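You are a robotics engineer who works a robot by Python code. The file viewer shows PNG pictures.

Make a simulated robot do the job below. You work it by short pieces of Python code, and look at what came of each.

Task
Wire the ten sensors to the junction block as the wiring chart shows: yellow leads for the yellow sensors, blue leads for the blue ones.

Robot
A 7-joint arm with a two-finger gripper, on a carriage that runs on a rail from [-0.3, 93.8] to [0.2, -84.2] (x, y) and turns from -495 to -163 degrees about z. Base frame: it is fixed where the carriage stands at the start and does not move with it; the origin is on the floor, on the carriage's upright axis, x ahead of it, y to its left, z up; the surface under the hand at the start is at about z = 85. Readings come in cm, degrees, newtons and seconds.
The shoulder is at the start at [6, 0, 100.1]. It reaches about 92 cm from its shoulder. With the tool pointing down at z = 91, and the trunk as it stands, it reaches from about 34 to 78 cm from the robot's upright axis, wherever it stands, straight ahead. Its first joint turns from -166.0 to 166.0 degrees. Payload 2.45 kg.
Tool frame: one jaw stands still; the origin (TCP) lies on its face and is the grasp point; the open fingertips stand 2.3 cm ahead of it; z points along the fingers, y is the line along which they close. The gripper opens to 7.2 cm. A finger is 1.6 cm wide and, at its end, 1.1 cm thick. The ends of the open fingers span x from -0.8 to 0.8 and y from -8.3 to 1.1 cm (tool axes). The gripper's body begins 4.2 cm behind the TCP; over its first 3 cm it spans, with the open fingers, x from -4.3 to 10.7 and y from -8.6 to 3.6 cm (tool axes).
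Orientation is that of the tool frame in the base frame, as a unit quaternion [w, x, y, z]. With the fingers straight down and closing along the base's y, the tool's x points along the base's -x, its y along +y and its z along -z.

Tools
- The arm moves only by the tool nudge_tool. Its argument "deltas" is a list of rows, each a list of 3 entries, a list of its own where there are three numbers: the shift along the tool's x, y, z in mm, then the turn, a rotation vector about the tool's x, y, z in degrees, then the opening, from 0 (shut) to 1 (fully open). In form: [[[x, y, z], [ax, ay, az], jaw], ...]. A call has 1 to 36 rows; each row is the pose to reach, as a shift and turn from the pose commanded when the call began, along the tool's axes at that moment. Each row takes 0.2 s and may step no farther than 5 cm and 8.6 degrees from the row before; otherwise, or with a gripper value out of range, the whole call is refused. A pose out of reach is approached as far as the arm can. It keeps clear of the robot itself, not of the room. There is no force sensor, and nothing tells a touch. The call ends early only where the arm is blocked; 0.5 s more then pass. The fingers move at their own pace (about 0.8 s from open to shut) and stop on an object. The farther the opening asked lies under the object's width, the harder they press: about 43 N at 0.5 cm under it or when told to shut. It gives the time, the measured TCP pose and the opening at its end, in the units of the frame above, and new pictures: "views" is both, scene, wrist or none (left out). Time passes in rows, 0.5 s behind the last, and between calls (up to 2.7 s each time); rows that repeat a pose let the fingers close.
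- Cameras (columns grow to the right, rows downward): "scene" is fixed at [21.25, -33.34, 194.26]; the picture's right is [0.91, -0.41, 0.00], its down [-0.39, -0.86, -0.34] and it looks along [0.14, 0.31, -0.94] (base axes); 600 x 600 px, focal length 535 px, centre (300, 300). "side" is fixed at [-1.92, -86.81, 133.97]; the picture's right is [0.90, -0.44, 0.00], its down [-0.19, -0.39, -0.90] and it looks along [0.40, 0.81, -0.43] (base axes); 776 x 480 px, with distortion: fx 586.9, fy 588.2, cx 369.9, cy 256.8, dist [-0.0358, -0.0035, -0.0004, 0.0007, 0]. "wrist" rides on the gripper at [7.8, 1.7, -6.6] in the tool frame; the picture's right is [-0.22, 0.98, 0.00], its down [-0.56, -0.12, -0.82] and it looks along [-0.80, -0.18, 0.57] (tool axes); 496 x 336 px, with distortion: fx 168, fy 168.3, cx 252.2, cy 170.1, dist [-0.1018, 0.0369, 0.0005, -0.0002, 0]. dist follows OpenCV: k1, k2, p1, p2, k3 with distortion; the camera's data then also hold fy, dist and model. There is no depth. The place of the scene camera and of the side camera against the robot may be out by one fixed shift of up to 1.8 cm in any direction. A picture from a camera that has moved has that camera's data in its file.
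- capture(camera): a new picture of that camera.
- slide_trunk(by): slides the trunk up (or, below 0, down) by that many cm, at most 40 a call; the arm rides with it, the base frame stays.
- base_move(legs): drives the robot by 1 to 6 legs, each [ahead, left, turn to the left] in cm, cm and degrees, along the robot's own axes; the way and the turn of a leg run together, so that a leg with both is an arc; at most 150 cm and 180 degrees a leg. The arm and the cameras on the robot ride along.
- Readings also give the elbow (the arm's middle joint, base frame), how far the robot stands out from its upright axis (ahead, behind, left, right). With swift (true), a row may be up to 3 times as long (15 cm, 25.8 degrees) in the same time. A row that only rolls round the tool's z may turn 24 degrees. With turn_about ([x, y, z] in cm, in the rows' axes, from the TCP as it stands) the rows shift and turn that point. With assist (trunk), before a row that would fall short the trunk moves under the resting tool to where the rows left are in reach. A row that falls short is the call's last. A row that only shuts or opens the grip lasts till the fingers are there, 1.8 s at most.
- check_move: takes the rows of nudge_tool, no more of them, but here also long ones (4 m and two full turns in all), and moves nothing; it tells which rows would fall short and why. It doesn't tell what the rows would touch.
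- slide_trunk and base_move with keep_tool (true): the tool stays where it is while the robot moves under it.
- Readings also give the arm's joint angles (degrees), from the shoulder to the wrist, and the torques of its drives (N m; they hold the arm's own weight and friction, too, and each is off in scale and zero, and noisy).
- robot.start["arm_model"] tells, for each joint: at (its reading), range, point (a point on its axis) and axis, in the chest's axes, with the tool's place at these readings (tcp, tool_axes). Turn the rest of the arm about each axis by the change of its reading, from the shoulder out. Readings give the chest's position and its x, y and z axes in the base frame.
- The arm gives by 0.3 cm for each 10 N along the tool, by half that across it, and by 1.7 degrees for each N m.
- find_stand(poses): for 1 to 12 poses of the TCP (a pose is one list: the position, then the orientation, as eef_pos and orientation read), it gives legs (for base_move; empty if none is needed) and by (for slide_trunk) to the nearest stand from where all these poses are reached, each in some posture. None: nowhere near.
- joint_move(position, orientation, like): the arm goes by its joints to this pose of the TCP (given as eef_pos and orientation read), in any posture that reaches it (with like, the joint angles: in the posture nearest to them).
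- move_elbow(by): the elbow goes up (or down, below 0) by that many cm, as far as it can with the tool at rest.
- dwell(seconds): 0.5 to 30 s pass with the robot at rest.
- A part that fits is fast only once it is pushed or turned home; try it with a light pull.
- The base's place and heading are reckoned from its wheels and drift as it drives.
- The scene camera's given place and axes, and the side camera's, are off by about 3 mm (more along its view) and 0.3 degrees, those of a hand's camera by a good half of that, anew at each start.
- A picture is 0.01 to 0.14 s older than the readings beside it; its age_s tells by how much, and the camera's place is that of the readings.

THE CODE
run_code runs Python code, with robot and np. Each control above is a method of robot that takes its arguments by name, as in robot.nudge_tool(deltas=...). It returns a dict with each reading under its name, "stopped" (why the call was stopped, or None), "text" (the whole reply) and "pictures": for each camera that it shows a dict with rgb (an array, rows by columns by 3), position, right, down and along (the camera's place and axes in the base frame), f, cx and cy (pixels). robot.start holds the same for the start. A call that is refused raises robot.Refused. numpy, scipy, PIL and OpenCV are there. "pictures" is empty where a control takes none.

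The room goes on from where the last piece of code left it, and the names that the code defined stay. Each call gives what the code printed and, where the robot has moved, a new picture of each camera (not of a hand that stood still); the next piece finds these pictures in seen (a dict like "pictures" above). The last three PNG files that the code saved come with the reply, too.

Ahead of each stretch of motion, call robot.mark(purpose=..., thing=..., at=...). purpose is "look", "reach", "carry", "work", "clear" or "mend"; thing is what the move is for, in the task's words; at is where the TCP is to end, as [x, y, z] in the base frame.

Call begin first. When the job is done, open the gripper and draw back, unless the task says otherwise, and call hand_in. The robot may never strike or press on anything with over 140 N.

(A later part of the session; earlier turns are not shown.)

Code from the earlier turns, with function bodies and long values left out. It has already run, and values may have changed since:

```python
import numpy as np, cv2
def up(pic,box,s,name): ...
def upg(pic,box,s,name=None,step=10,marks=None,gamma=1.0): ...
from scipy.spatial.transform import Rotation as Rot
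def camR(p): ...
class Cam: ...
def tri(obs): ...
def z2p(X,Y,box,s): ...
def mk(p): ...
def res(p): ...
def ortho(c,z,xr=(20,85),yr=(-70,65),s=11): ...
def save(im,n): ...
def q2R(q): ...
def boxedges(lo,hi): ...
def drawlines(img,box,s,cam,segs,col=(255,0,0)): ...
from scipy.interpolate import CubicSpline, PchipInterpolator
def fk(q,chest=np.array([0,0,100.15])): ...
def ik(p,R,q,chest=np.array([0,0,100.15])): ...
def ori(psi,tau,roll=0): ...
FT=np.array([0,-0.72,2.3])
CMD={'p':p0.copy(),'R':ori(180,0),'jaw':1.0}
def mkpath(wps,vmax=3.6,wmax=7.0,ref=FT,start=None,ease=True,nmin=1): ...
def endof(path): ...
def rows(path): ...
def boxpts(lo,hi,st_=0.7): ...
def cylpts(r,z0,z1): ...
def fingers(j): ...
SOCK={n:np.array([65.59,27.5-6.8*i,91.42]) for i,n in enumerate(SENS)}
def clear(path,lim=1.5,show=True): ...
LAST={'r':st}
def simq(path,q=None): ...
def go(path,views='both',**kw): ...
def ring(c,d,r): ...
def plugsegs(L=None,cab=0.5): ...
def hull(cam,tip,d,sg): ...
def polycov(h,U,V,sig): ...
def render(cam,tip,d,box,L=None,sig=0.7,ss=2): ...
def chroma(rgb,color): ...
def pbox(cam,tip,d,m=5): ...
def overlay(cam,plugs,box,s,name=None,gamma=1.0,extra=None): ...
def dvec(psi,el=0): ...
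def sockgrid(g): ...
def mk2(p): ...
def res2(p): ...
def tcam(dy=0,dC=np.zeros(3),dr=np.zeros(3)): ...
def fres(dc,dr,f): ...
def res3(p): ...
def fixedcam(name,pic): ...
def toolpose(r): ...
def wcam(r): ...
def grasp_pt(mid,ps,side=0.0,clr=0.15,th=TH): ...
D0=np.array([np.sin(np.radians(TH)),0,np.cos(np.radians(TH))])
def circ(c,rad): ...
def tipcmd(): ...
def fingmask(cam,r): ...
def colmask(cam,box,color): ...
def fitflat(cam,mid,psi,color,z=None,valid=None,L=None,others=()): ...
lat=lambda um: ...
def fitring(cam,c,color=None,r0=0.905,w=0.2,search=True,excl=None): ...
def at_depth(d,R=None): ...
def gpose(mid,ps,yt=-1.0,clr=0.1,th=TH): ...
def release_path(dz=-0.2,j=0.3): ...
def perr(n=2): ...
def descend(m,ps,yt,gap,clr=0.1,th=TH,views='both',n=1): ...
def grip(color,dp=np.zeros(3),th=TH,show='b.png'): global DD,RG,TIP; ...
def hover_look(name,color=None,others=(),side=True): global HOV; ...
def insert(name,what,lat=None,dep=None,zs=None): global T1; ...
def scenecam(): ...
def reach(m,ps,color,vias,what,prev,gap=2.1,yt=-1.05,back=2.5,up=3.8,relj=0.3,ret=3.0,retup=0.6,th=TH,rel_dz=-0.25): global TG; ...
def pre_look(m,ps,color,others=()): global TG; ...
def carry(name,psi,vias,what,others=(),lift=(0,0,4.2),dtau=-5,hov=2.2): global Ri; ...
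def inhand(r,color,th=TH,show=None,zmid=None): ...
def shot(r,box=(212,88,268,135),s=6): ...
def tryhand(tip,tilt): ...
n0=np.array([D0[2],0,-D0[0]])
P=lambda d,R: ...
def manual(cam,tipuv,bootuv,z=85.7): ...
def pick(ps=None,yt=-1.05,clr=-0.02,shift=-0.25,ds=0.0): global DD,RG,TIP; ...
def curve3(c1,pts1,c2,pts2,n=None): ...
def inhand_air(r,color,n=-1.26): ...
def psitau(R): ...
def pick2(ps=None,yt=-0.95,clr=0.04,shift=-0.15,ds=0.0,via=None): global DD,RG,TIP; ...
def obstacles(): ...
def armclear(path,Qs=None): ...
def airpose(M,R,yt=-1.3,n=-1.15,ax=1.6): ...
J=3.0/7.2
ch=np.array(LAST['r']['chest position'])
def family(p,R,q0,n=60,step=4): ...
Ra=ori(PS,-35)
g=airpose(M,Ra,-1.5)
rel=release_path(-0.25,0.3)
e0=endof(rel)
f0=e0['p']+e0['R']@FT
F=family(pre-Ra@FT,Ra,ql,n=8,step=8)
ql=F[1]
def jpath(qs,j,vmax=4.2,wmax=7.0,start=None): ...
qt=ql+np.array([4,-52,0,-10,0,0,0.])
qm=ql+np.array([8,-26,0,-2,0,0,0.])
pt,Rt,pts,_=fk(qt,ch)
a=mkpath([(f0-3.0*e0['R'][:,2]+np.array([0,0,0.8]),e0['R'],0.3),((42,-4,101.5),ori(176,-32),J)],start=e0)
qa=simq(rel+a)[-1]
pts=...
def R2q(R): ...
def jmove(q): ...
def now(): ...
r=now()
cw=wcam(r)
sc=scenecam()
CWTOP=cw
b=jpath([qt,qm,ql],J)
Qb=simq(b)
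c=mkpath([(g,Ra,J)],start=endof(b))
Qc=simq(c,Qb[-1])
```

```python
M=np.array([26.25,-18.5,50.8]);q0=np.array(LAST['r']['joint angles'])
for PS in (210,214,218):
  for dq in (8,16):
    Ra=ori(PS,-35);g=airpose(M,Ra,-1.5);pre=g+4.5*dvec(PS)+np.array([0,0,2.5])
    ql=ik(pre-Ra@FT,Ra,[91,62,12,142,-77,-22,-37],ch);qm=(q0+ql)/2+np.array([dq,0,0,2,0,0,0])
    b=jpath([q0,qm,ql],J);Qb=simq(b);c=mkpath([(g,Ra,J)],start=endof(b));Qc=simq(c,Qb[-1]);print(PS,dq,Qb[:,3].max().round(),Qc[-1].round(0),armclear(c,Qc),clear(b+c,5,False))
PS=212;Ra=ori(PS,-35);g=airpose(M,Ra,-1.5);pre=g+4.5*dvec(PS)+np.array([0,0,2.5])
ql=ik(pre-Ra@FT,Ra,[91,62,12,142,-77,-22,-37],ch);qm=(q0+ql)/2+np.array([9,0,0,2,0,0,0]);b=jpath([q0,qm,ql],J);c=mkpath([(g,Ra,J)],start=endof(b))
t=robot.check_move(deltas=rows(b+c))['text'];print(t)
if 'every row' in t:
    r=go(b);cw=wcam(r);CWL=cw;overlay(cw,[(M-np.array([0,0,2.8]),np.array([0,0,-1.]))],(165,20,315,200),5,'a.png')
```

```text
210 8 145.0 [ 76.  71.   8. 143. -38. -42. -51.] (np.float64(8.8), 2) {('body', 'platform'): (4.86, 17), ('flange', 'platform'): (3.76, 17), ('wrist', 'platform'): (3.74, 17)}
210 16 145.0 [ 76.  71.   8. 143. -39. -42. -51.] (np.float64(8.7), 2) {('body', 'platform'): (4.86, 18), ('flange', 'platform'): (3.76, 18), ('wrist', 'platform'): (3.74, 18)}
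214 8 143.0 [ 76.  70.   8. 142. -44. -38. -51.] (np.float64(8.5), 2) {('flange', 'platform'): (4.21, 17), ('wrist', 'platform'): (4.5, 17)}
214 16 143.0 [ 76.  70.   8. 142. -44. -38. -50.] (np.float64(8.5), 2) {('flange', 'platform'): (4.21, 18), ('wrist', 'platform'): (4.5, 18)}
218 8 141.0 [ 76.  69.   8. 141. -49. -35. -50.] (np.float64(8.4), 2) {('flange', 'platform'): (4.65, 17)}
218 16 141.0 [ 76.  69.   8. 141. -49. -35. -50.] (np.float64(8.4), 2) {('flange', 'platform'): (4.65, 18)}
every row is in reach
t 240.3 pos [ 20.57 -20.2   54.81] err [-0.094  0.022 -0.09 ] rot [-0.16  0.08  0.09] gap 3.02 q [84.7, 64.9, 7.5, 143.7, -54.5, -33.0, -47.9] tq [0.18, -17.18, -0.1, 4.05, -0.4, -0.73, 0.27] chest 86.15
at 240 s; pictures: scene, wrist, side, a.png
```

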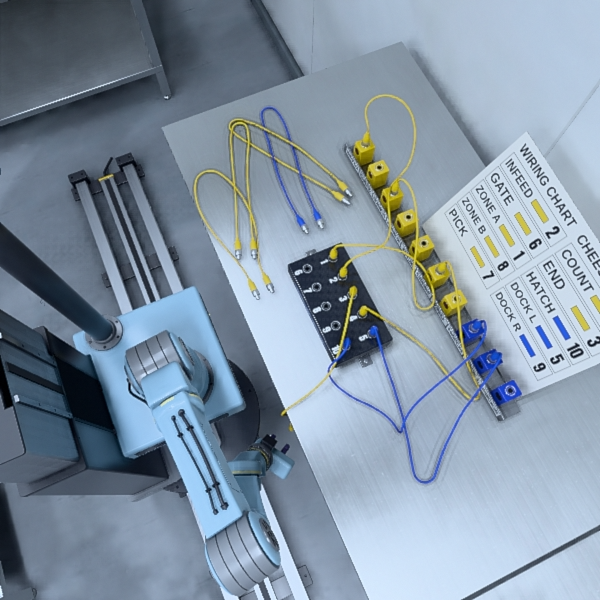

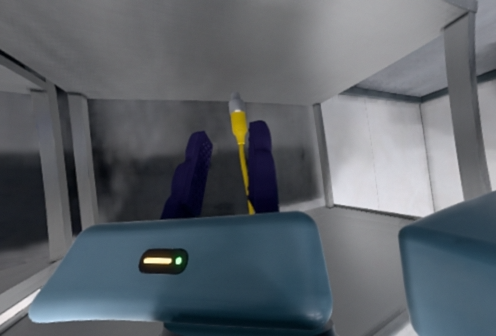

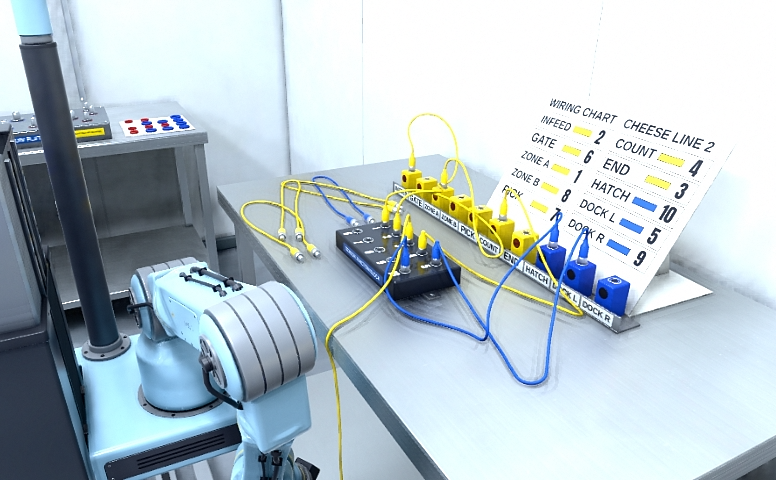

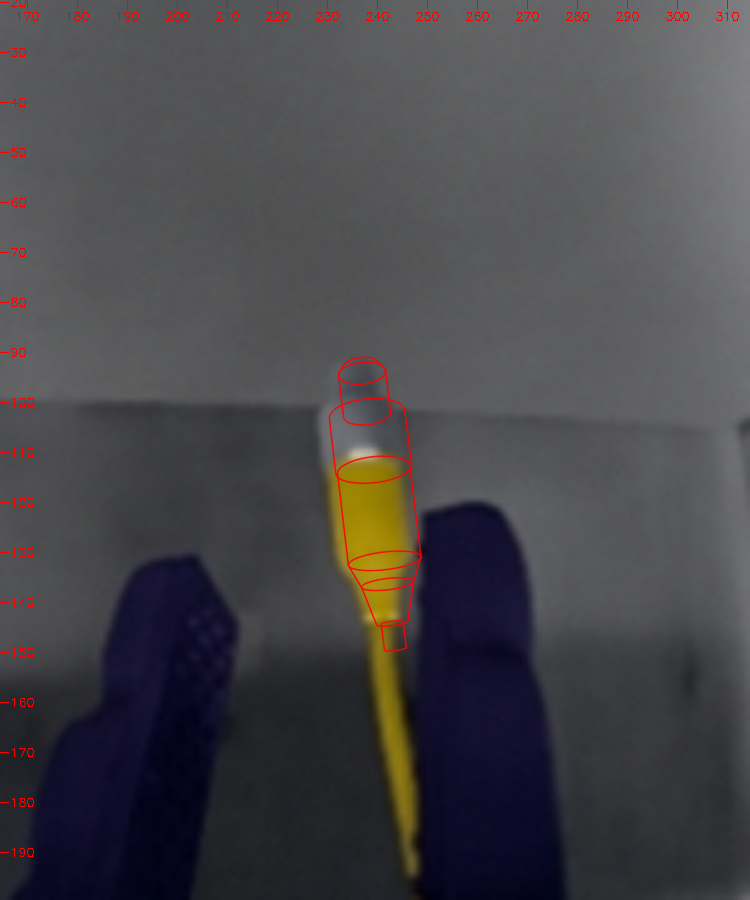

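```python
r=now();cw=wcam(r);sc=scenecam();pm,Rm=toolpose(r)
def fitair(cams,M0,color,d=np.array([0,0,-1.]),valids=None,wts=None,tilt=None):
    x=np.r_[M0,0.0]
    def dd(x): return d if tilt is None else Rot.from_rotvec(tilt*np.radians(x[3]*20)).apply(d)
    for it in range(3):
        D=[]
        for i,c in enumerate(cams):
            tip=x[:3]+2.8*d;box=pbox(c,tip,d);Mk=colmask(c,box,color);al=render(c,tip,d,box,None)[1];w=cv2.dilate((al>0.1).astype(np.uint8),np.ones((7,7))).astype(float)
            if valids and valids[i] is not None:w*=valids[i][box[1]:box[3],box[0]:box[2]]
            D.append((c,box,Mk,w*(wts[i] if wts else 1)))
        rs=lambda x:np.concatenate([((render(c,x[:3]+2.8*dd(x),dd(x),box,None,sig=0.7)[0]-Mk)*w).ravel() for c,box,Mk,w in D])
        for k in range(6):
            f=rs(x);Jm=np.stack([(rs(x+e)-rs(x-e))/0.05 for e in np.eye(4)*0.025],1);ww=1/np.sqrt(1+(f/0.3)**2)
            du=-np.linalg.solve((Jm.T*ww)@Jm+1e-2*np.eye(4),(Jm.T*ww)@f);x=x+np.clip(du,-.25,.25)
    return x[:3],x[3]*20,np.sqrt((f**2).sum())
vm=fingmask(cw,r)
print('wrist only',fitair([cw],M,'y',valids=[vm],tilt=dvec(PS)))
print('wrist+scene',fitair([cw,sc],M,'y',valids=[vm,None],tilt=dvec(PS)))
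print('wrist+top',fitair([cw,CWTOP],M,'y',valids=[vm,None],tilt=dvec(PS)))
print('earlier wrist',fitair([CWL],M,'y',valids=[vm],tilt=dvec(PS)))
M1=fitair([cw,sc],M,'y',valids=[vm,None])[0];d_=np.array([0,0,-1.])
save(np.hstack([overlay(cw,[(M1+2.8*d_,d_)],(215,80,265,160),9,gamma=0.7),overlay(sc,[(M1+2.8*d_,d_)],(278,412,302,442),24,gamma=0.8)]),'a.png')
```

```text
wrist only (array([ 26.27 , -18.695,  50.816]), np.float64(-0.5686712301303601), np.float64(4.391380304376587))
wrist+scene (array([ 26.189, -18.718,  50.845]), np.float64(-0.6590172789295233), np.float64(5.156320795584266))
wrist+top (array([ 26.53 , -18.608,  50.727]), np.float64(-0.3513998151156572), np.float64(5.196329550134362))
earlier wrist (array([ 26.273, -18.694,  50.815]), np.float64(-0.5875509599502654), np.float64(4.384402297817308))
at 240 s; pictures: a.png
```

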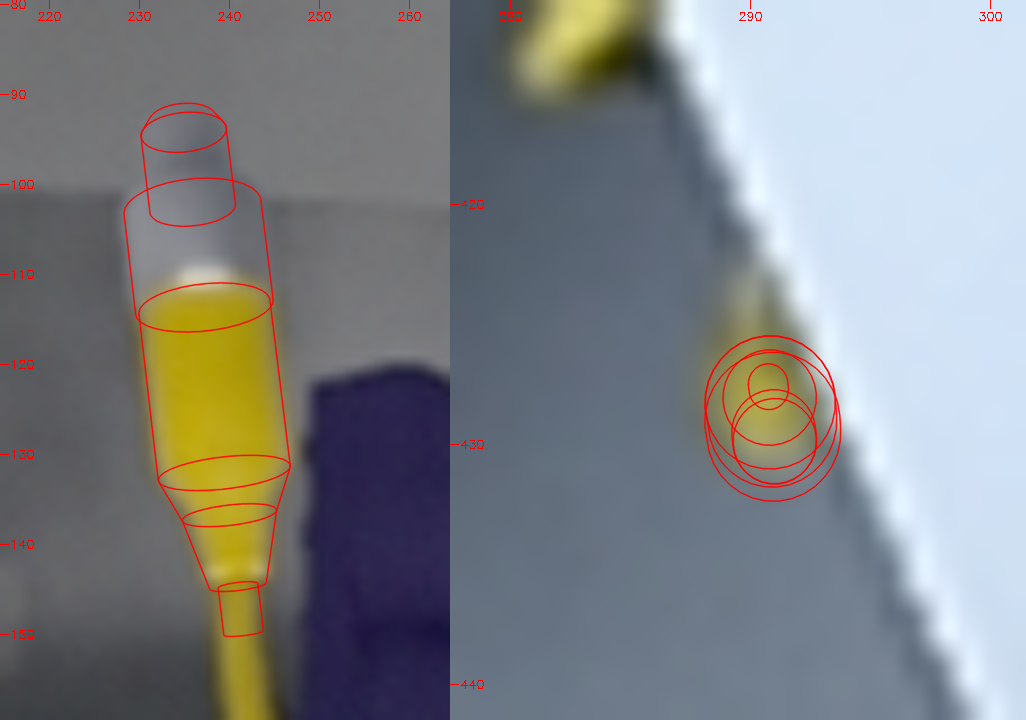

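```python
M=np.array([26.3,-18.66,50.8]);g=airpose(M,Ra,-1.15,n=-1.15,ax=1.6)-perr(1);CW1=cw;VM1=vm
c=mkpath([(g,Ra,2.4/7.2)],vmax=2.0);Qc=simq(c);print(Qc[-1].round(0),armclear(c,Qc),clear(c,4,False))
r=go(c);cw=wcam(r);vm=fingmask(cw,r);pm,Rm=toolpose(r)
for nm,cams,vs in [('now',[cw],[vm]),('both',[cw,CW1],[vm,VM1])]:
    Mx,tl,e=fitair(cams,M,'y',valids=vs,tilt=dvec(PS));mt=Rm.T@(Mx-pm);print(nm,Mx,round(tl,1),round(e,1),'y',mt[1].round(2),'n',(mt@n0).round(2),'ax',(mt@D0).round(2))
overlay(cw,[(Mx+2.8*d_,d_)],(205,80,275,200),7,'a.png',gamma=0.7)
```

```text
[ 77.  70.   9. 142. -42. -38. -51.] (np.float64(8.9), 4) {}
t 241.8 pos [ 24.78 -18.44  52.49] err [-0.019 -0.074  0.041] rot [-0.16  0.08  0.09] gap 2.39 q [76.6, 69.6, 9.0, 141.9, -42.3, -37.9, -50.2] tq [0.86, -17.65, 0.22, 4.92, -0.47, -0.74, 0.3] chest 86.15 
now [ 26.493 -18.615  50.699] 0.0 4.9 y -1.12 n -1.36 ax 1.74
both [ 26.472 -18.623  50.715] -0.1 6.7 y -1.11 n -1.34 ax 1.73
at 242 s; pictures: scene, wrist, side, a.png
```

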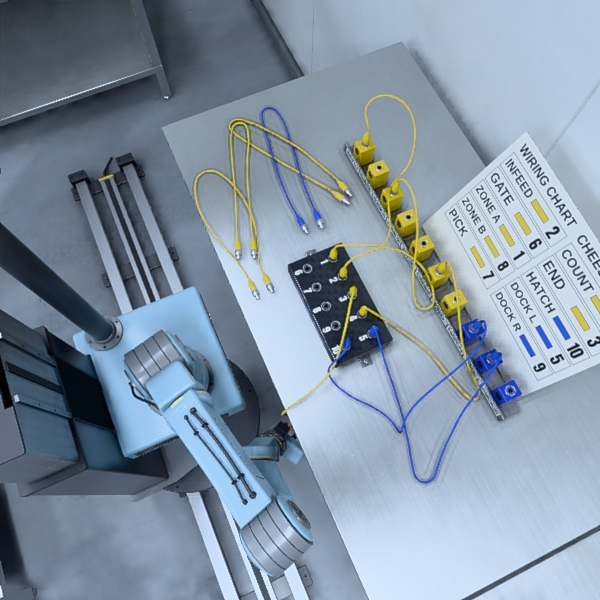

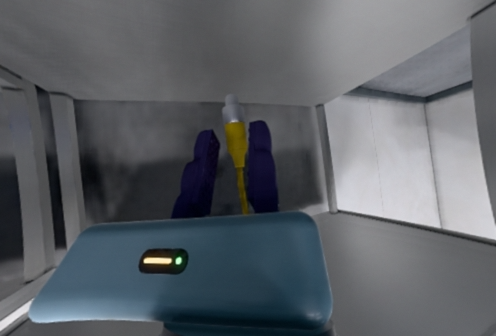

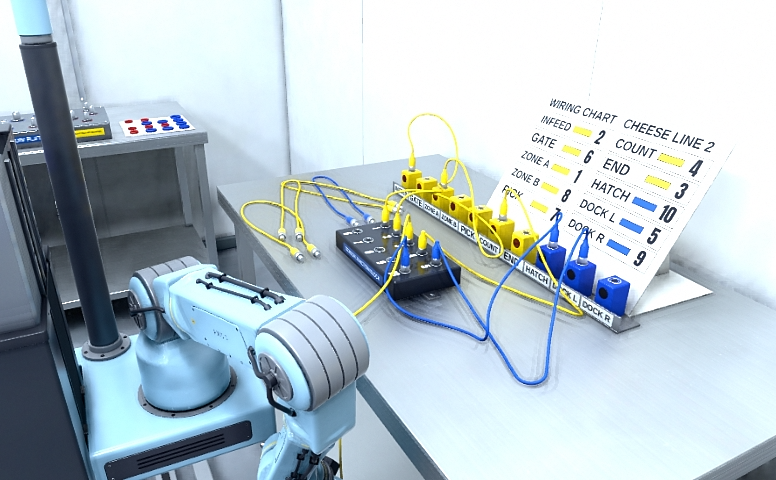

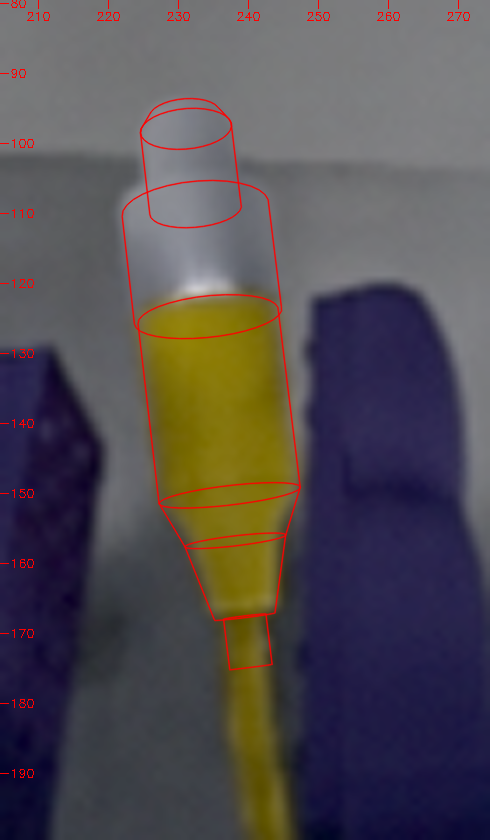

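```python
R_=CMD['R'];p1=CMD['p']+R_@(-0.25*n0+0.12*D0+np.array([0,-0.36,0]))
r=go([((p1+CMD['p'])/2,R_,0.3),(p1,R_,0.25),(p1,R_,0.22),(p1,R_,0),(p1,R_,0)],views='wrist');cw=wcam(r);vm=fingmask(cw,r);pm,Rm=toolpose(r)
Mx,tl,e=fitair([cw],M,'y',valids=[vm],tilt=dvec(PS));mt=Rm.T@(Mx-pm);print(Mx,round(tl,1),round(e,1),'y',mt[1].round(2),'n',(mt@n0).round(2),'ax',(mt@D0).round(2))
for n_ in (-1.3,-1.1,-0.9): TIP,DD=inhand_air(r,'y',n_)
TIP,DD=inhand_air(r,'y',-1.1);overlay(cw,[(pm+Rm@TIP,Rm@DD)],(205,80,275,200),7,'a.png',gamma=0.7)
```

```text
t 243.4 pos [ 25.15 -18.6   52.39] err [-0.052 -0.061  0.061] rot [-0.09  0.1   0.23] gap 1.28 q [76.4, 69.6, 9.4, 141.3, -42.4, -37.4, -49.7] tq [0.66, -17.43, 0.41, 4.67, -0.39, -0.8, 0.26] chest 86.15 
[ 26.36  -18.568  50.764] 0.2 5.4 y -0.64 n -1.05 ax 1.62
mid [-0.091 -0.74   2.137] yaw 0.6 axial 1.7 e 0.13
mid [ 0.038 -0.655  1.973] yaw -0.1 axial 1.64 e 0.14
mid [ 0.168 -0.577  1.81 ] yaw -0.7 axial 1.58 e 0.15
mid [ 0.038 -0.655  1.973] yaw -0.1 axial 1.64 e 0.14
at 243 s; pictures: scene, wrist, side, a.png
```

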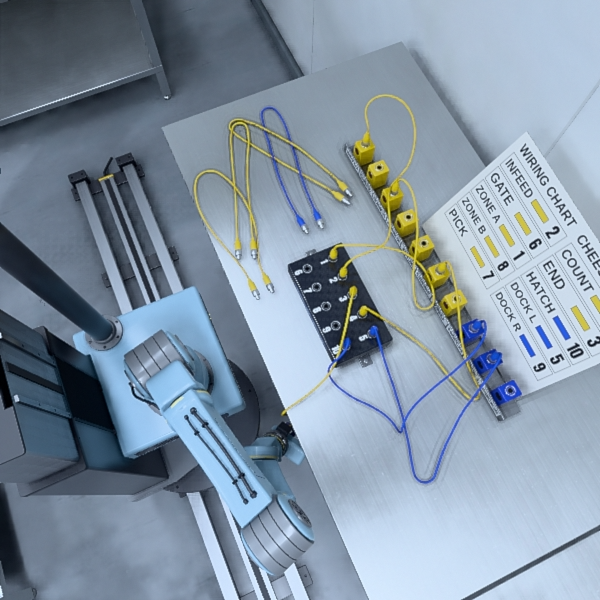

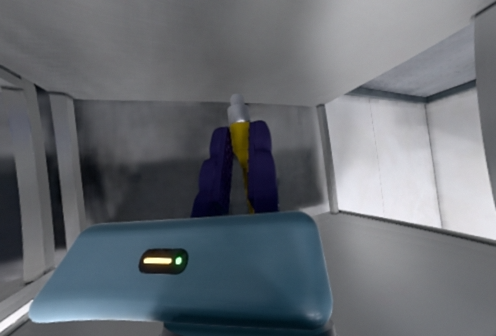

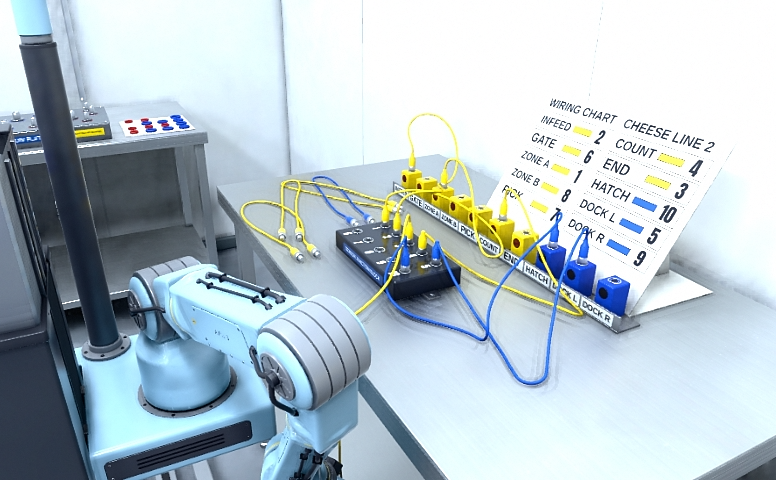

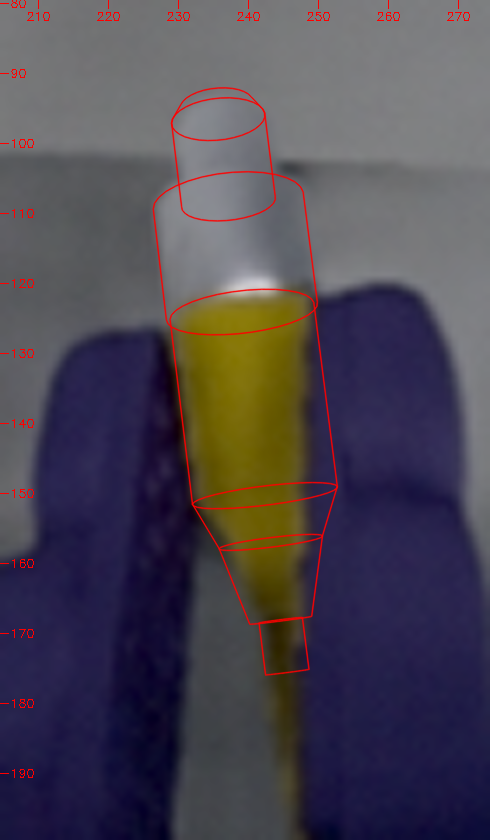

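```python
TIP,DD=inhand_air(r,'y',-1.15)
sc=scenecam();cs_=fixedcam('side',robot.capture(camera='side')['pictures']['side'])
save(upg(sc.rgb,(400,240,520,420),6),'a.png');save(upg(cs_.rgb,(455,170,625,330),7),'b.png')
```

```text
mid [ 0.007 -0.675  2.015] yaw -0.0 axial 1.65 e 0.14
at 243 s; pictures: a.png, b.png
```

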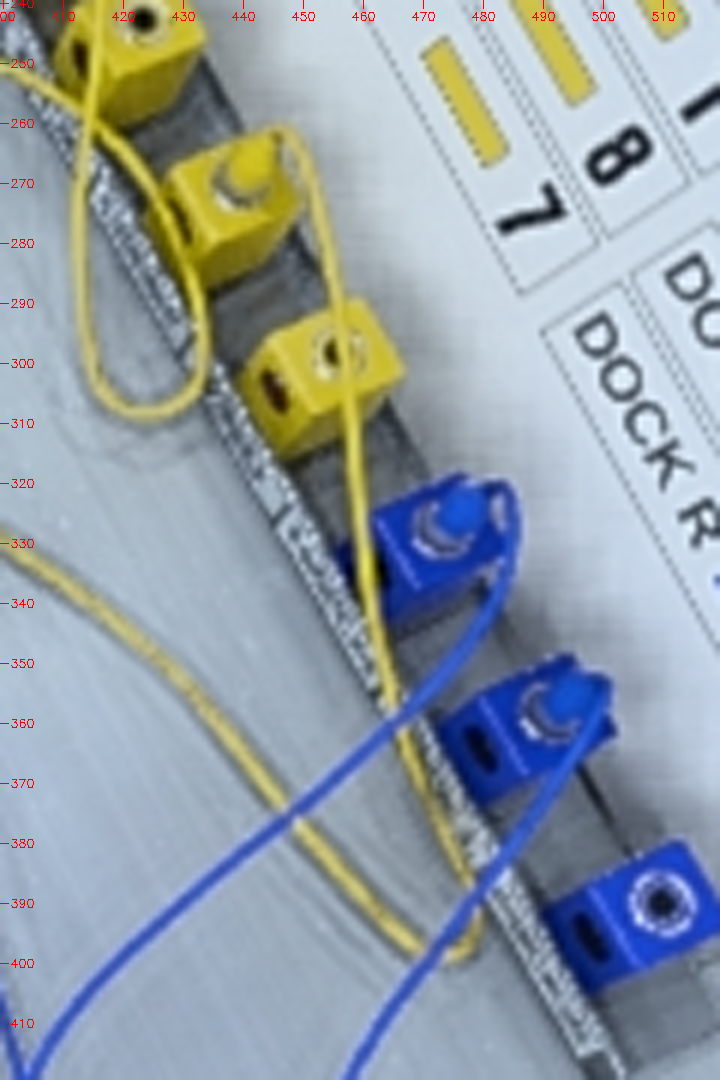

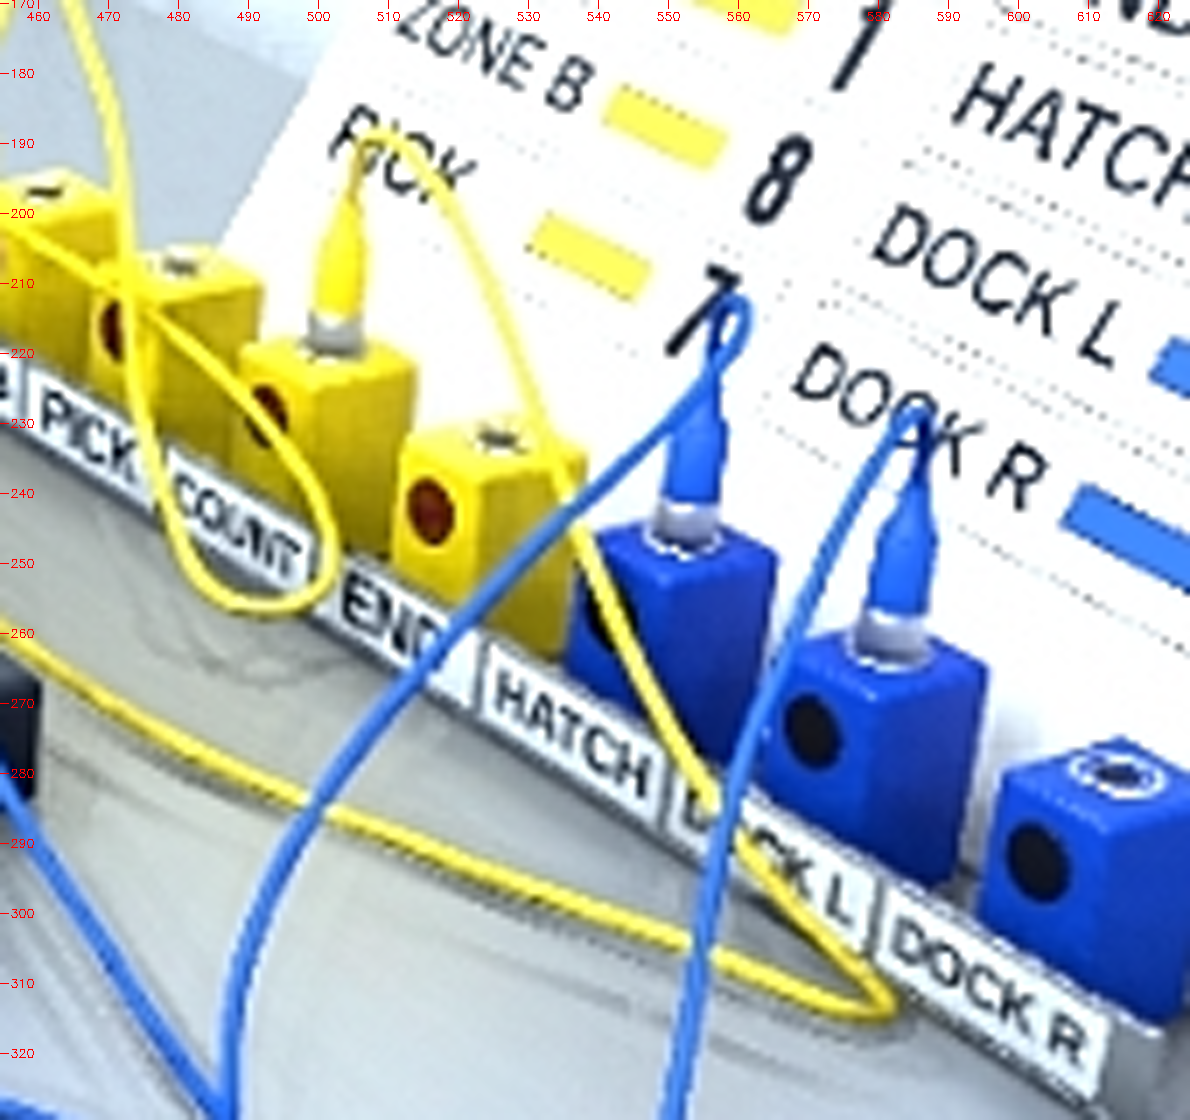

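```python
P1=curve3(sc,[(449,263),(452,271),(454.5,281),(456.5,292),(457.5,304),(458.5,318),(460.5,335),(463.5,353),(469,371),(476,388)],cs_,[(506.5,190),(509,188.5),(514,191.5),(520,200),(526,214),(532,230),(538,246),(545,263),(555,283),(566,296),(579,309)])
print(P1)
P2=curve3(sc,[(484,322),(485.5,328),(483,339),(476,350),(465,361),(448,376),(430,389),(413,404)],cs_,[(559,212),(561,215),(559,221),(551,229),(537,241),(521,257),(509,272),(497,289),(490,304),(487,322)]);print(P2)
```

```text
[[array([65.4, -7.6, 97.7])], [array([64.9, -9.4, 98.1])], [array([ 64.4, -11.4,  97.9])], [array([ 64.1, -13.3,  96.9])], [array([ 63.5, -15.3,  95.8])], [array([ 62.8, -17.6,  94.3])], [array([ 62.5, -20.4,  91.7])], [array([ 62.3, -23.5,  88.9])], [array([ 62.2, -27. ,  86.9])], [array([ 62. , -30.5,  86.2])]]
[[array([ 66.1, -20.6,  96.2])], [], [array([ 63. , -23.7,  98.9]), array([ 63.1, -23.6,  98.5])], [array([ 61.2, -24.8,  97.9])], [array([ 58.5, -25.7,  97.4])], [array([ 54.7, -26.8,  96.2])], [array([ 51.2, -27.4,  93.9])], [array([ 47.7, -28.4,  91.3])]]
at 243 s; pictures: none, as the robot has not moved
```

```python
q0=np.array(LAST['r']['joint angles']);S=SOCK['END'];Ri=ori(172,-35)
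def tq(q): p_,R_,_,_=fk(q,ch);return (p_+R_@TIP,R_,0)
best=None
w=[tq(np.array([88,62,8,143,-55,-32,-48.])),tq(np.array([92,40,6,143,-60,-28,-45.])),tq(np.array([90,14,4,139,-62,-24,-40.]))]
for x in w: print(x[0].round(1),psitau(x[1]),x[1][:,2].round(2))
for nm,w2 in [('A',[((27,-39,97),ori(205,-20),0),((47,-24,102),ori(180,-35),0)]),('B',[((27,-39,97),ori(190,-10,0),0),((47,-24,102),ori(178,-30),0)])]:
    a=mkpath(w+w2+[((63.5,-13.6,100.6),Ri,0),(S+np.array([0.5,0,5.5]),Ri,0),(S+np.array([0,0,2.2]),Ri,0)],ref=TIP,vmax=4.2)
    clear(a,3);Q=simq(a);print(nm,armclear(a,Q),robot.check_move(deltas=rows(a[:36]))['text'])
    for k in range(0,len(a),2): print(k,(a[k][0]+a[k][1]@TIP).round(0),Q[k].round(0),fk(Q[k],ch)[2][3].round(0))
```

```text
[ 21.1 -23.3  51.5] (210, -33) [ 0.5   0.23 -0.83]
[ 16.7 -34.8  62. ] (208, -21) [ 0.44 -0.09 -0.89]
[ 15.4 -44.7  80.6] (211, -4) [ 0.38 -0.52 -0.77]
rows 34 near: {}
A (np.float64(9.6), 0) every row is in reach
0 [ 26. -19.  48.] [ 78.  69.   9. 142. -44. -37. -50.] [ 15. -38.  97.]
2 [ 21. -23.  51.] [ 86.  63.   7. 143. -54. -33. -47.] [  9. -38. 101.]
4 [ 18. -29.  56.] [ 91.  52.   7. 143. -61. -30. -44.] [  6. -34. 108.]
6 [ 17. -34.  61.] [ 92.  41.   6. 143. -60. -28. -45.] [  6. -30. 114.]
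8 [ 16. -39.  68.] [ 90.  31.   4. 143. -56. -29. -47.] [  6. -24. 119.]
10 [ 16. -43.  75.] [ 88.  21.   2. 141. -51. -28. -50.] [  7. -18. 123.]
12 [ 16. -45.  83.] [ 95.  11.  10. 137. -79. -21. -24.] [  6. -12. 125.]
14 [ 18. -44.  88.] [  84.    6.    2.  124. -137.  -37.   52.] [  7.  -8. 126.]
16 [ 21. -42.  92.] [  79.    8.    2.  111. -143.  -62.   80.] [  8.  -9. 126.]
18 [ 25. -40.  96.] [  76.   11.    5.   99. -137.  -85.  101.] [  9. -11. 125.]
20 [ 32. -36.  99.] [  71.    8.    8.   98. -132.  -85.  114.] [ 10.  -9. 126.]
22 [ 38. -31. 101.] [  66.    4.   11.  102. -130.  -75.  124.] [  9.  -6. 126.]
24 [ 44. -26. 102.] [  60.    2.   16.  105. -133.  -62.  136.] [  9.  -4. 127.]
26 [ 51. -21. 102.] [  52.    4.   22.  102. -146.  -52.  154.] [ 11.  -4. 126.]
28 [ 57. -17. 102.] [  41.   10.   24.   96. -162.  -48.  177.] [ 15.  -6. 126.]
30 [ 64. -13. 100.] [  30.   18.   22.   87. -175.  -48.  194.] [ 21.  -7. 124.]
32 [ 66. -13.  94.] [  27.   23.   20.   91. -181.  -39.  195.] [ 23.  -8. 122.]
rows 34 near: {}
B (np.float64(9.6), 0) every row is in reach
0 [ 26. -19.  48.] [ 78.  69.   9. 142. -44. -37. -50.] [ 15. -38.  97.]
2 [ 21. -23.  51.] [ 86.  63.   7. 143. -54. -33. -47.] [  9. -38. 101.]
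4 [ 18. -29.  56.] [ 91.  52.   7. 143. -61. -30. -44.] [  6. -34. 108.]
6 [ 17. -34.  61.] [ 92.  41.   5. 143. -60. -28. -45.] [  6. -29. 114.]
8 [ 16. -39.  68.] [ 91.  31.   4. 143. -56. -29. -47.] [  6. -24. 119.]
10 [ 16. -43.  75.] [ 89.  21.   3. 141. -52. -28. -49.] [  6. -18. 123.]
12 [ 16. -45.  83.] [ 94.  11.  10. 137. -79. -19. -23.] [  6. -11. 125.]
14 [ 18. -44.  88.] [  79.    5.   -0.  125. -145.  -32.   62.] [  8.  -8. 126.]
16 [ 21. -42.  92.] [  73.    6.   -1.  113. -153.  -56.   95.] [  9.  -8. 126.]
18 [ 25. -40.  96.] [  68.   10.    1.  100. -148.  -79.  119.] [ 10. -10. 126.]
20 [ 31. -36.  99.] [  62.    8.    4.   97. -145.  -83.  136.] [ 11.  -8. 126.]
22 [ 37. -31. 101.] [  58.    5.    7.   99. -141.  -76.  143.] [ 10.  -6. 126.]
24 [ 44. -26. 102.] [  52.    3.   12.  101. -142.  -66.  149.] [ 10.  -4. 126.]
26 [ 50. -22. 102.] [  45.    5.   16.   99. -149.  -56.  161.] [ 12.  -5. 126.]
28 [ 57. -17. 102.] [  36.   10.   19.   95. -161.  -50.  177.] [ 15.  -5. 126.]
30 [ 64. -13. 100.] [  26.   18.   18.   87. -173.  -48.  192.] [ 21.  -6. 124.]
32 [ 66. -13.  94.] [  24.   22.   16.   91. -178.  -38.  192.] [ 24.  -7. 122.]
at 243 s; pictures: scene, wrist, side
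```

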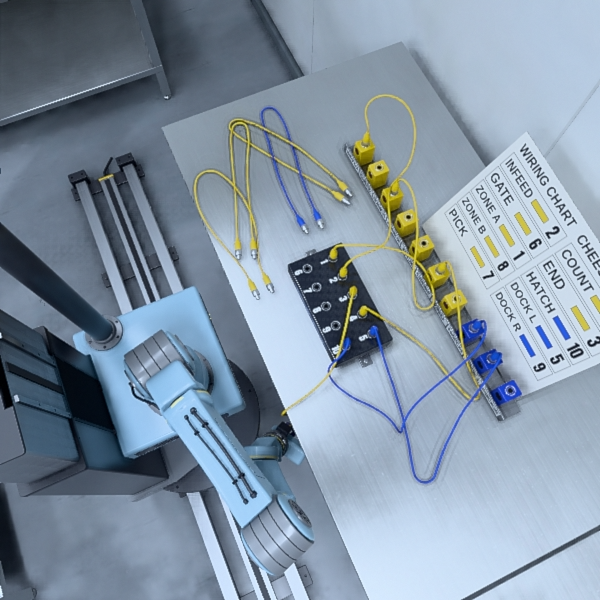

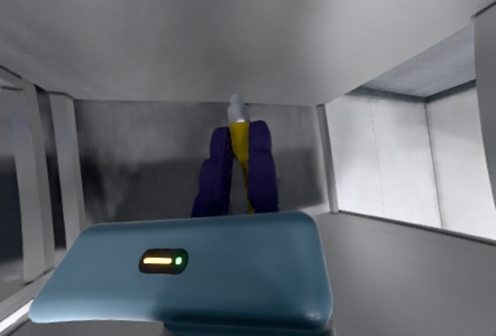

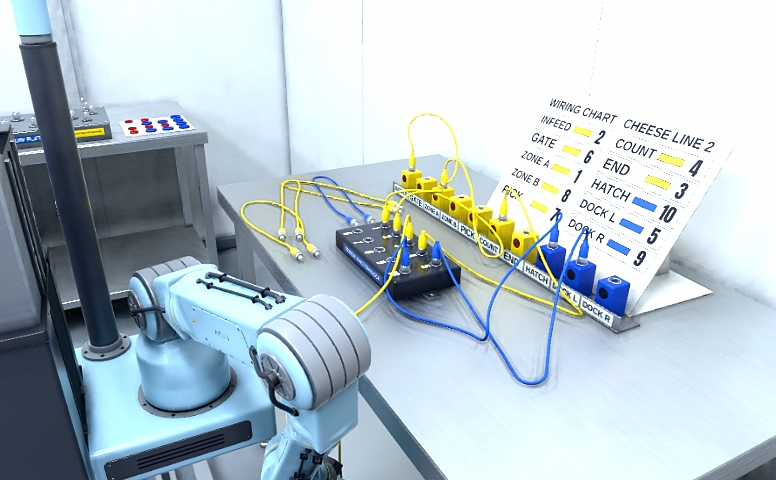

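```python
pe=np.array([63.5,-13.6,100.6]);qe=ik(pe-Ri@TIP,Ri,[25,18,15,87,-10,48,10],ch);print(qe.round(0))
qs=[q0,[88,62,8,143,-55,-32,-48],[92,40,6,142,-52,-22,-45],[88,16,4,130,-42,0,-36],[70,4,6,112,-28,28,-20],[45,6,12,100,-15,45,-3],qe]
qs=np.array(qs,float);T=np.r_[0,np.cumsum(np.linalg.norm(np.diff(qs,axis=0),axis=1))];f=PchipInterpolator(T,qs)
w=[tq(f(t)) for t in np.linspace(0,T[-1],15)[1:]]
a=mkpath(w+[(S+np.array([0.5,0,5.5]),Ri,0),(S+np.array([0,0,2.2]),Ri,0)],ref=TIP,vmax=4.2)
clear(a,4);Q=simq(a);print(armclear(a,Q),robot.check_move(deltas=rows(a[:36]))['text'])
for k in range(0,len(a),2): print(k,(a[k][0]+a[k][1]@TIP).round(0),Q[k].round(0),fk(Q[k],ch)[2][3].round(0),(a[k][1]@DD).round(2))
```

```text
[ 28.  17.  19.  88. -18.  48. -13.]
rows 36 near: {('fing', 'plug_COUNT'): (3.97, 35)}
(np.float64(9.7), 0) every row is in reach
0 [ 26. -19.  48.] [ 78.  69.   9. 142. -44. -37. -50.] [ 15. -38.  97.] [ 0.01 -0.   -1.  ]
2 [ 21. -23.  51.] [ 87.  63.   8. 143. -56. -33. -47.] [  8. -38. 101.] [ 0.02 -0.05 -1.  ]
4 [ 18. -29.  55.] [ 89.  53.   5. 143. -55. -29. -44.] [  7. -35. 108.] [-0.1  -0.18 -0.98]
6 [ 15. -35.  60.] [ 90.  42.   4. 142. -54. -25. -42.] [  6. -30. 114.] [-0.2  -0.29 -0.93]
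8 [ 12. -40.  66.] [ 89.  33.   2. 140. -53. -18. -39.] [  7. -25. 118.] [-0.32 -0.37 -0.87]
10 [ 10. -45.  72.] [ 88.  25.   2. 136. -51. -11. -36.] [  7. -20. 121.] [-0.42 -0.42 -0.8 ]
12 [ 10. -48.  79.] [ 88.  18.   3. 131. -48.  -2. -31.] [  7. -16. 124.] [-0.49 -0.42 -0.76]
14 [ 11. -51.  87.] [ 89.  12.   9. 125. -45.   8. -26.] [  7. -12. 125.] [-0.51 -0.39 -0.76]
16 [ 16. -51.  93.] [ 88.   7.  15. 119. -38.  18. -23.] [  7.  -8. 126.] [-0.46 -0.37 -0.81]
18 [ 22. -49.  98.] [ 85.   4.  19. 113. -32.  27. -19.] [  8.  -7. 126.] [-0.35 -0.33 -0.88]
20 [ 29. -46.  99.] [ 80.   4.  23. 109. -28.  33. -13.] [  9.  -6. 126.] [-0.22 -0.24 -0.95]
22 [ 36. -41. 100.] [ 76.   5.  27. 106. -24.  39.  -7.] [  9.  -6. 126.] [-0.1  -0.12 -0.99]
24 [ 42. -36. 100.] [ 71.   6.  31. 104. -21.  42.  -2.] [ 10.  -6. 126.] [-0.01 -0.03 -1.  ]
26 [ 48. -30. 102.] [ 66.   7.  35. 100. -21.  45.   1.] [ 11.  -6. 126.] [ 0.04  0.04 -1.  ]
28 [ 54. -25. 102.] [ 60.  10.  39.  96. -24.  47.   3.] [ 13.  -8. 126.] [ 0.04  0.05 -1.  ]
30 [ 59. -19. 102.] [ 53.  14.  42.  92. -28.  49.  -0.] [ 16.  -9. 125.] [ 0.02  0.03 -1.  ]
32 [ 64. -13. 100.] [ 44.  21.  43.  87. -35.  50.  -1.] [ 20. -10. 123.] [-0. -0. -1.]
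34 [ 66. -13.  94.] [ 40.  26.  40.  91. -38.  42.   6.] [ 23. -11. 121.] [-0. -0. -1.]
at 243 s; pictures: scene, wrist, side
```

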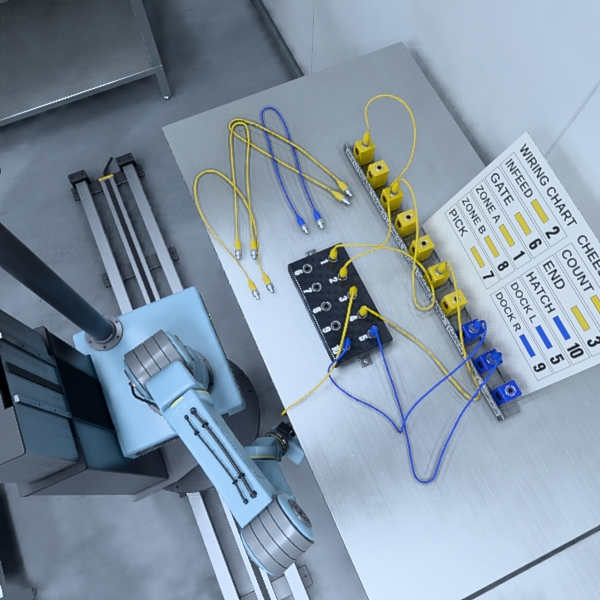

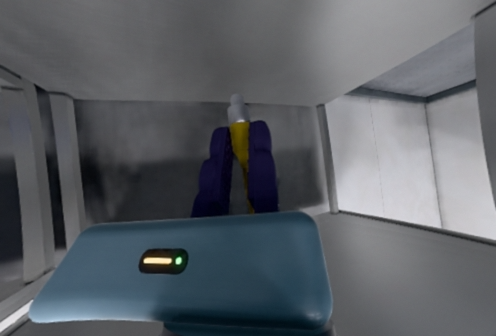

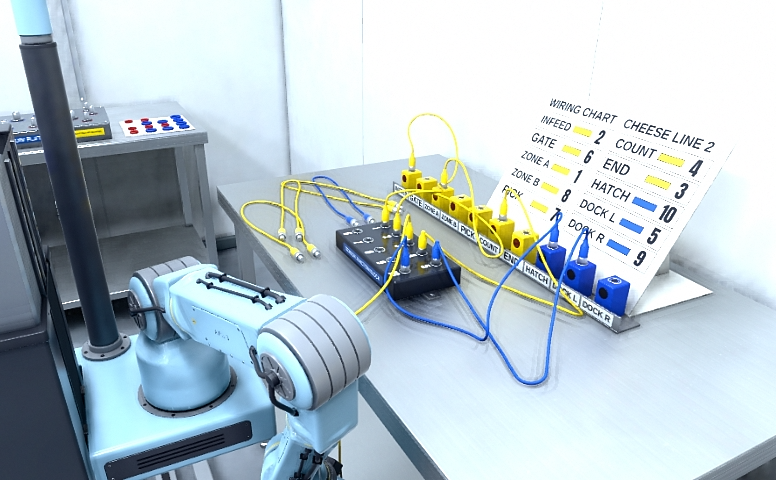

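```python
qs=[q0,[87,62,8,143,-55,-32,-48],[87,40,6,143,-52,-25,-45],[81,15,4,139,-45,-9,-38],[66,1,5,123,-31,18,-24],[44,4,10,104,-18,41,-12],qe]
qs=np.array(qs,float);T=np.r_[0,np.cumsum(np.linalg.norm(np.diff(qs,axis=0),axis=1))];f=PchipInterpolator(T,qs)
w=[tq(f(t)) for t in np.linspace(0,T[-1],15)[1:]]
a=mkpath(w+[(S+np.array([0.5,0,5.5]),Ri,0),(S+np.array([0,0,2.2]),Ri,0)],ref=TIP,vmax=4.2)
o=clear(a,5);Q=simq(a);t=robot.check_move(deltas=rows(a[:36]))['text'];print(armclear(a,Q),t)
for k in range(0,len(a),2):
    tp=a[k][0]+a[k][1]@TIP;bt=tp-5.1*a[k][1]@DD;print(k,tp.round(0),Q[k].round(0),np.linalg.norm(bt-np.array([37,-17,87])).round())
```

```text
rows 32 near: {('flange', 'platform'): (4.93, 0), ('fing', 'plug_COUNT'): (3.97, 31), ('fing', 'plug_HATCH'): (4.28, 31), ('fing', 's_END'): (4.32, 31)}
(np.float64(9.8), 0) every row is in reach
0 [ 26. -19.  48.] [ 78.  69.   9. 142. -44. -37. -50.] 36.0
2 [ 22. -23.  51.] [ 87.  62.   8. 143. -56. -33. -47.] 35.0
4 [ 20. -29.  56.] [ 86.  51.   6. 143. -55. -29. -45.] 33.0
6 [ 18. -35.  62.] [ 86.  39.   5. 143. -53. -25. -44.] 32.0
8 [ 17. -39.  69.] [ 85.  28.   4. 142. -50. -19. -42.] 31.0
10 [ 16. -42.  76.] [ 82.  18.   4. 140. -47. -12. -39.] 30.0
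12 [ 18. -44.  84.] [ 78.   9.   5. 135. -42.  -1. -33.] 30.0
14 [ 21. -45.  91.] [ 80.   3.  13. 129. -38.  10. -26.] 30.0
16 [ 27. -43.  96.] [ 77.   1.  18. 121. -30.  21. -21.] 29.0
18 [ 35. -40.  98.] [ 72.   2.  23. 114. -25.  30. -16.] 26.0
20 [ 41. -35.  99.] [ 67.   3.  27. 109. -22.  37. -11.] 25.0
22 [ 47. -30. 102.] [ 63.   5.  31. 103. -22.  42.  -9.] 26.0
24 [ 53. -25. 102.] [ 57.   9.  35.  98. -25.  45.  -6.] 27.0
26 [ 59. -19. 102.] [ 50.  14.  38.  93. -27.  48.  -6.] 30.0
28 [ 64. -13. 100.] [ 42.  20.  39.  87. -32.  50.  -3.] 33.0
30 [ 66. -13.  94.] [ 38.  25.  36.  91. -35.  41.   4.] 32.0
at 243 s; pictures: scene, wrist, side
```

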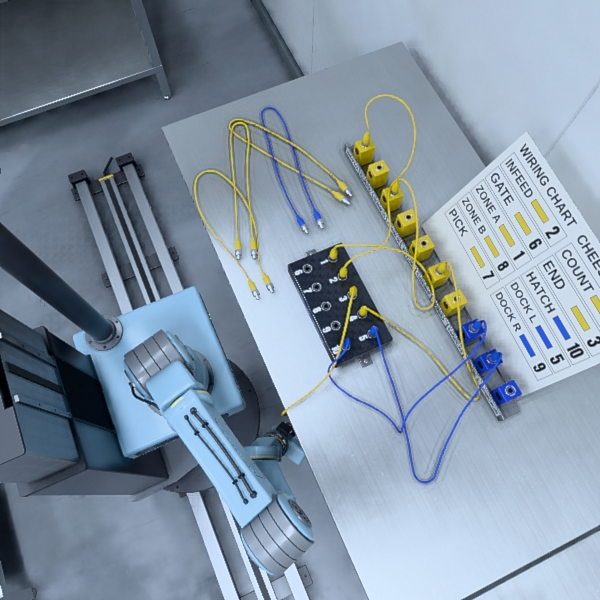

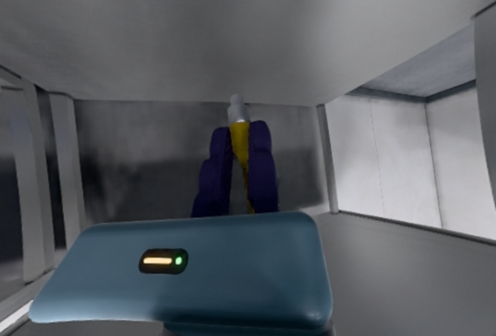

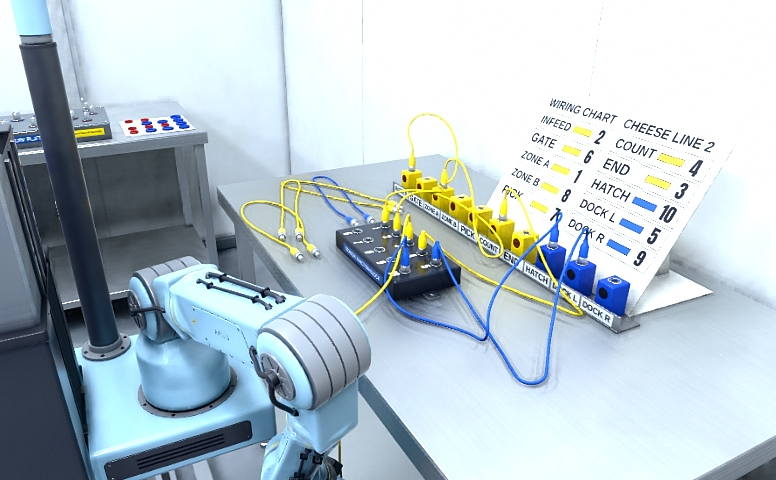

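```python
robot.mark(purpose='carry',thing='yellow lead for END (sensor end)',at=[float(v) for v in S-np.array([0,0,1.0])-Ri@TIP])
r=go(a)
if not r['stopped']: hover_look('END')
```

```text
t 250.3 pos [ 64.78 -12.41  97.95] err [ 0.03  -0.073 -0.015] rot [-0.13  0.1  -0.34] gap 1.28 q [33.3, 23.6, 28.9, 92.4, -28.9, 37.7, 1.6] tq [-0.04, -16.74, 0.23, -7.85, -0.28, -0.94, 0.25] chest 86.15 
  END [ 65.864 -13.668  91.31 ] d [ 0.074 -0.468] r 0.634 e 33.2
tip [ 65.764 -13.311  93.539] socket-tip [ 0.1   -0.356 -2.229] lat -0.332 depth 0.15
at 250 s; pictures: scene, wrist, side, a.png
```

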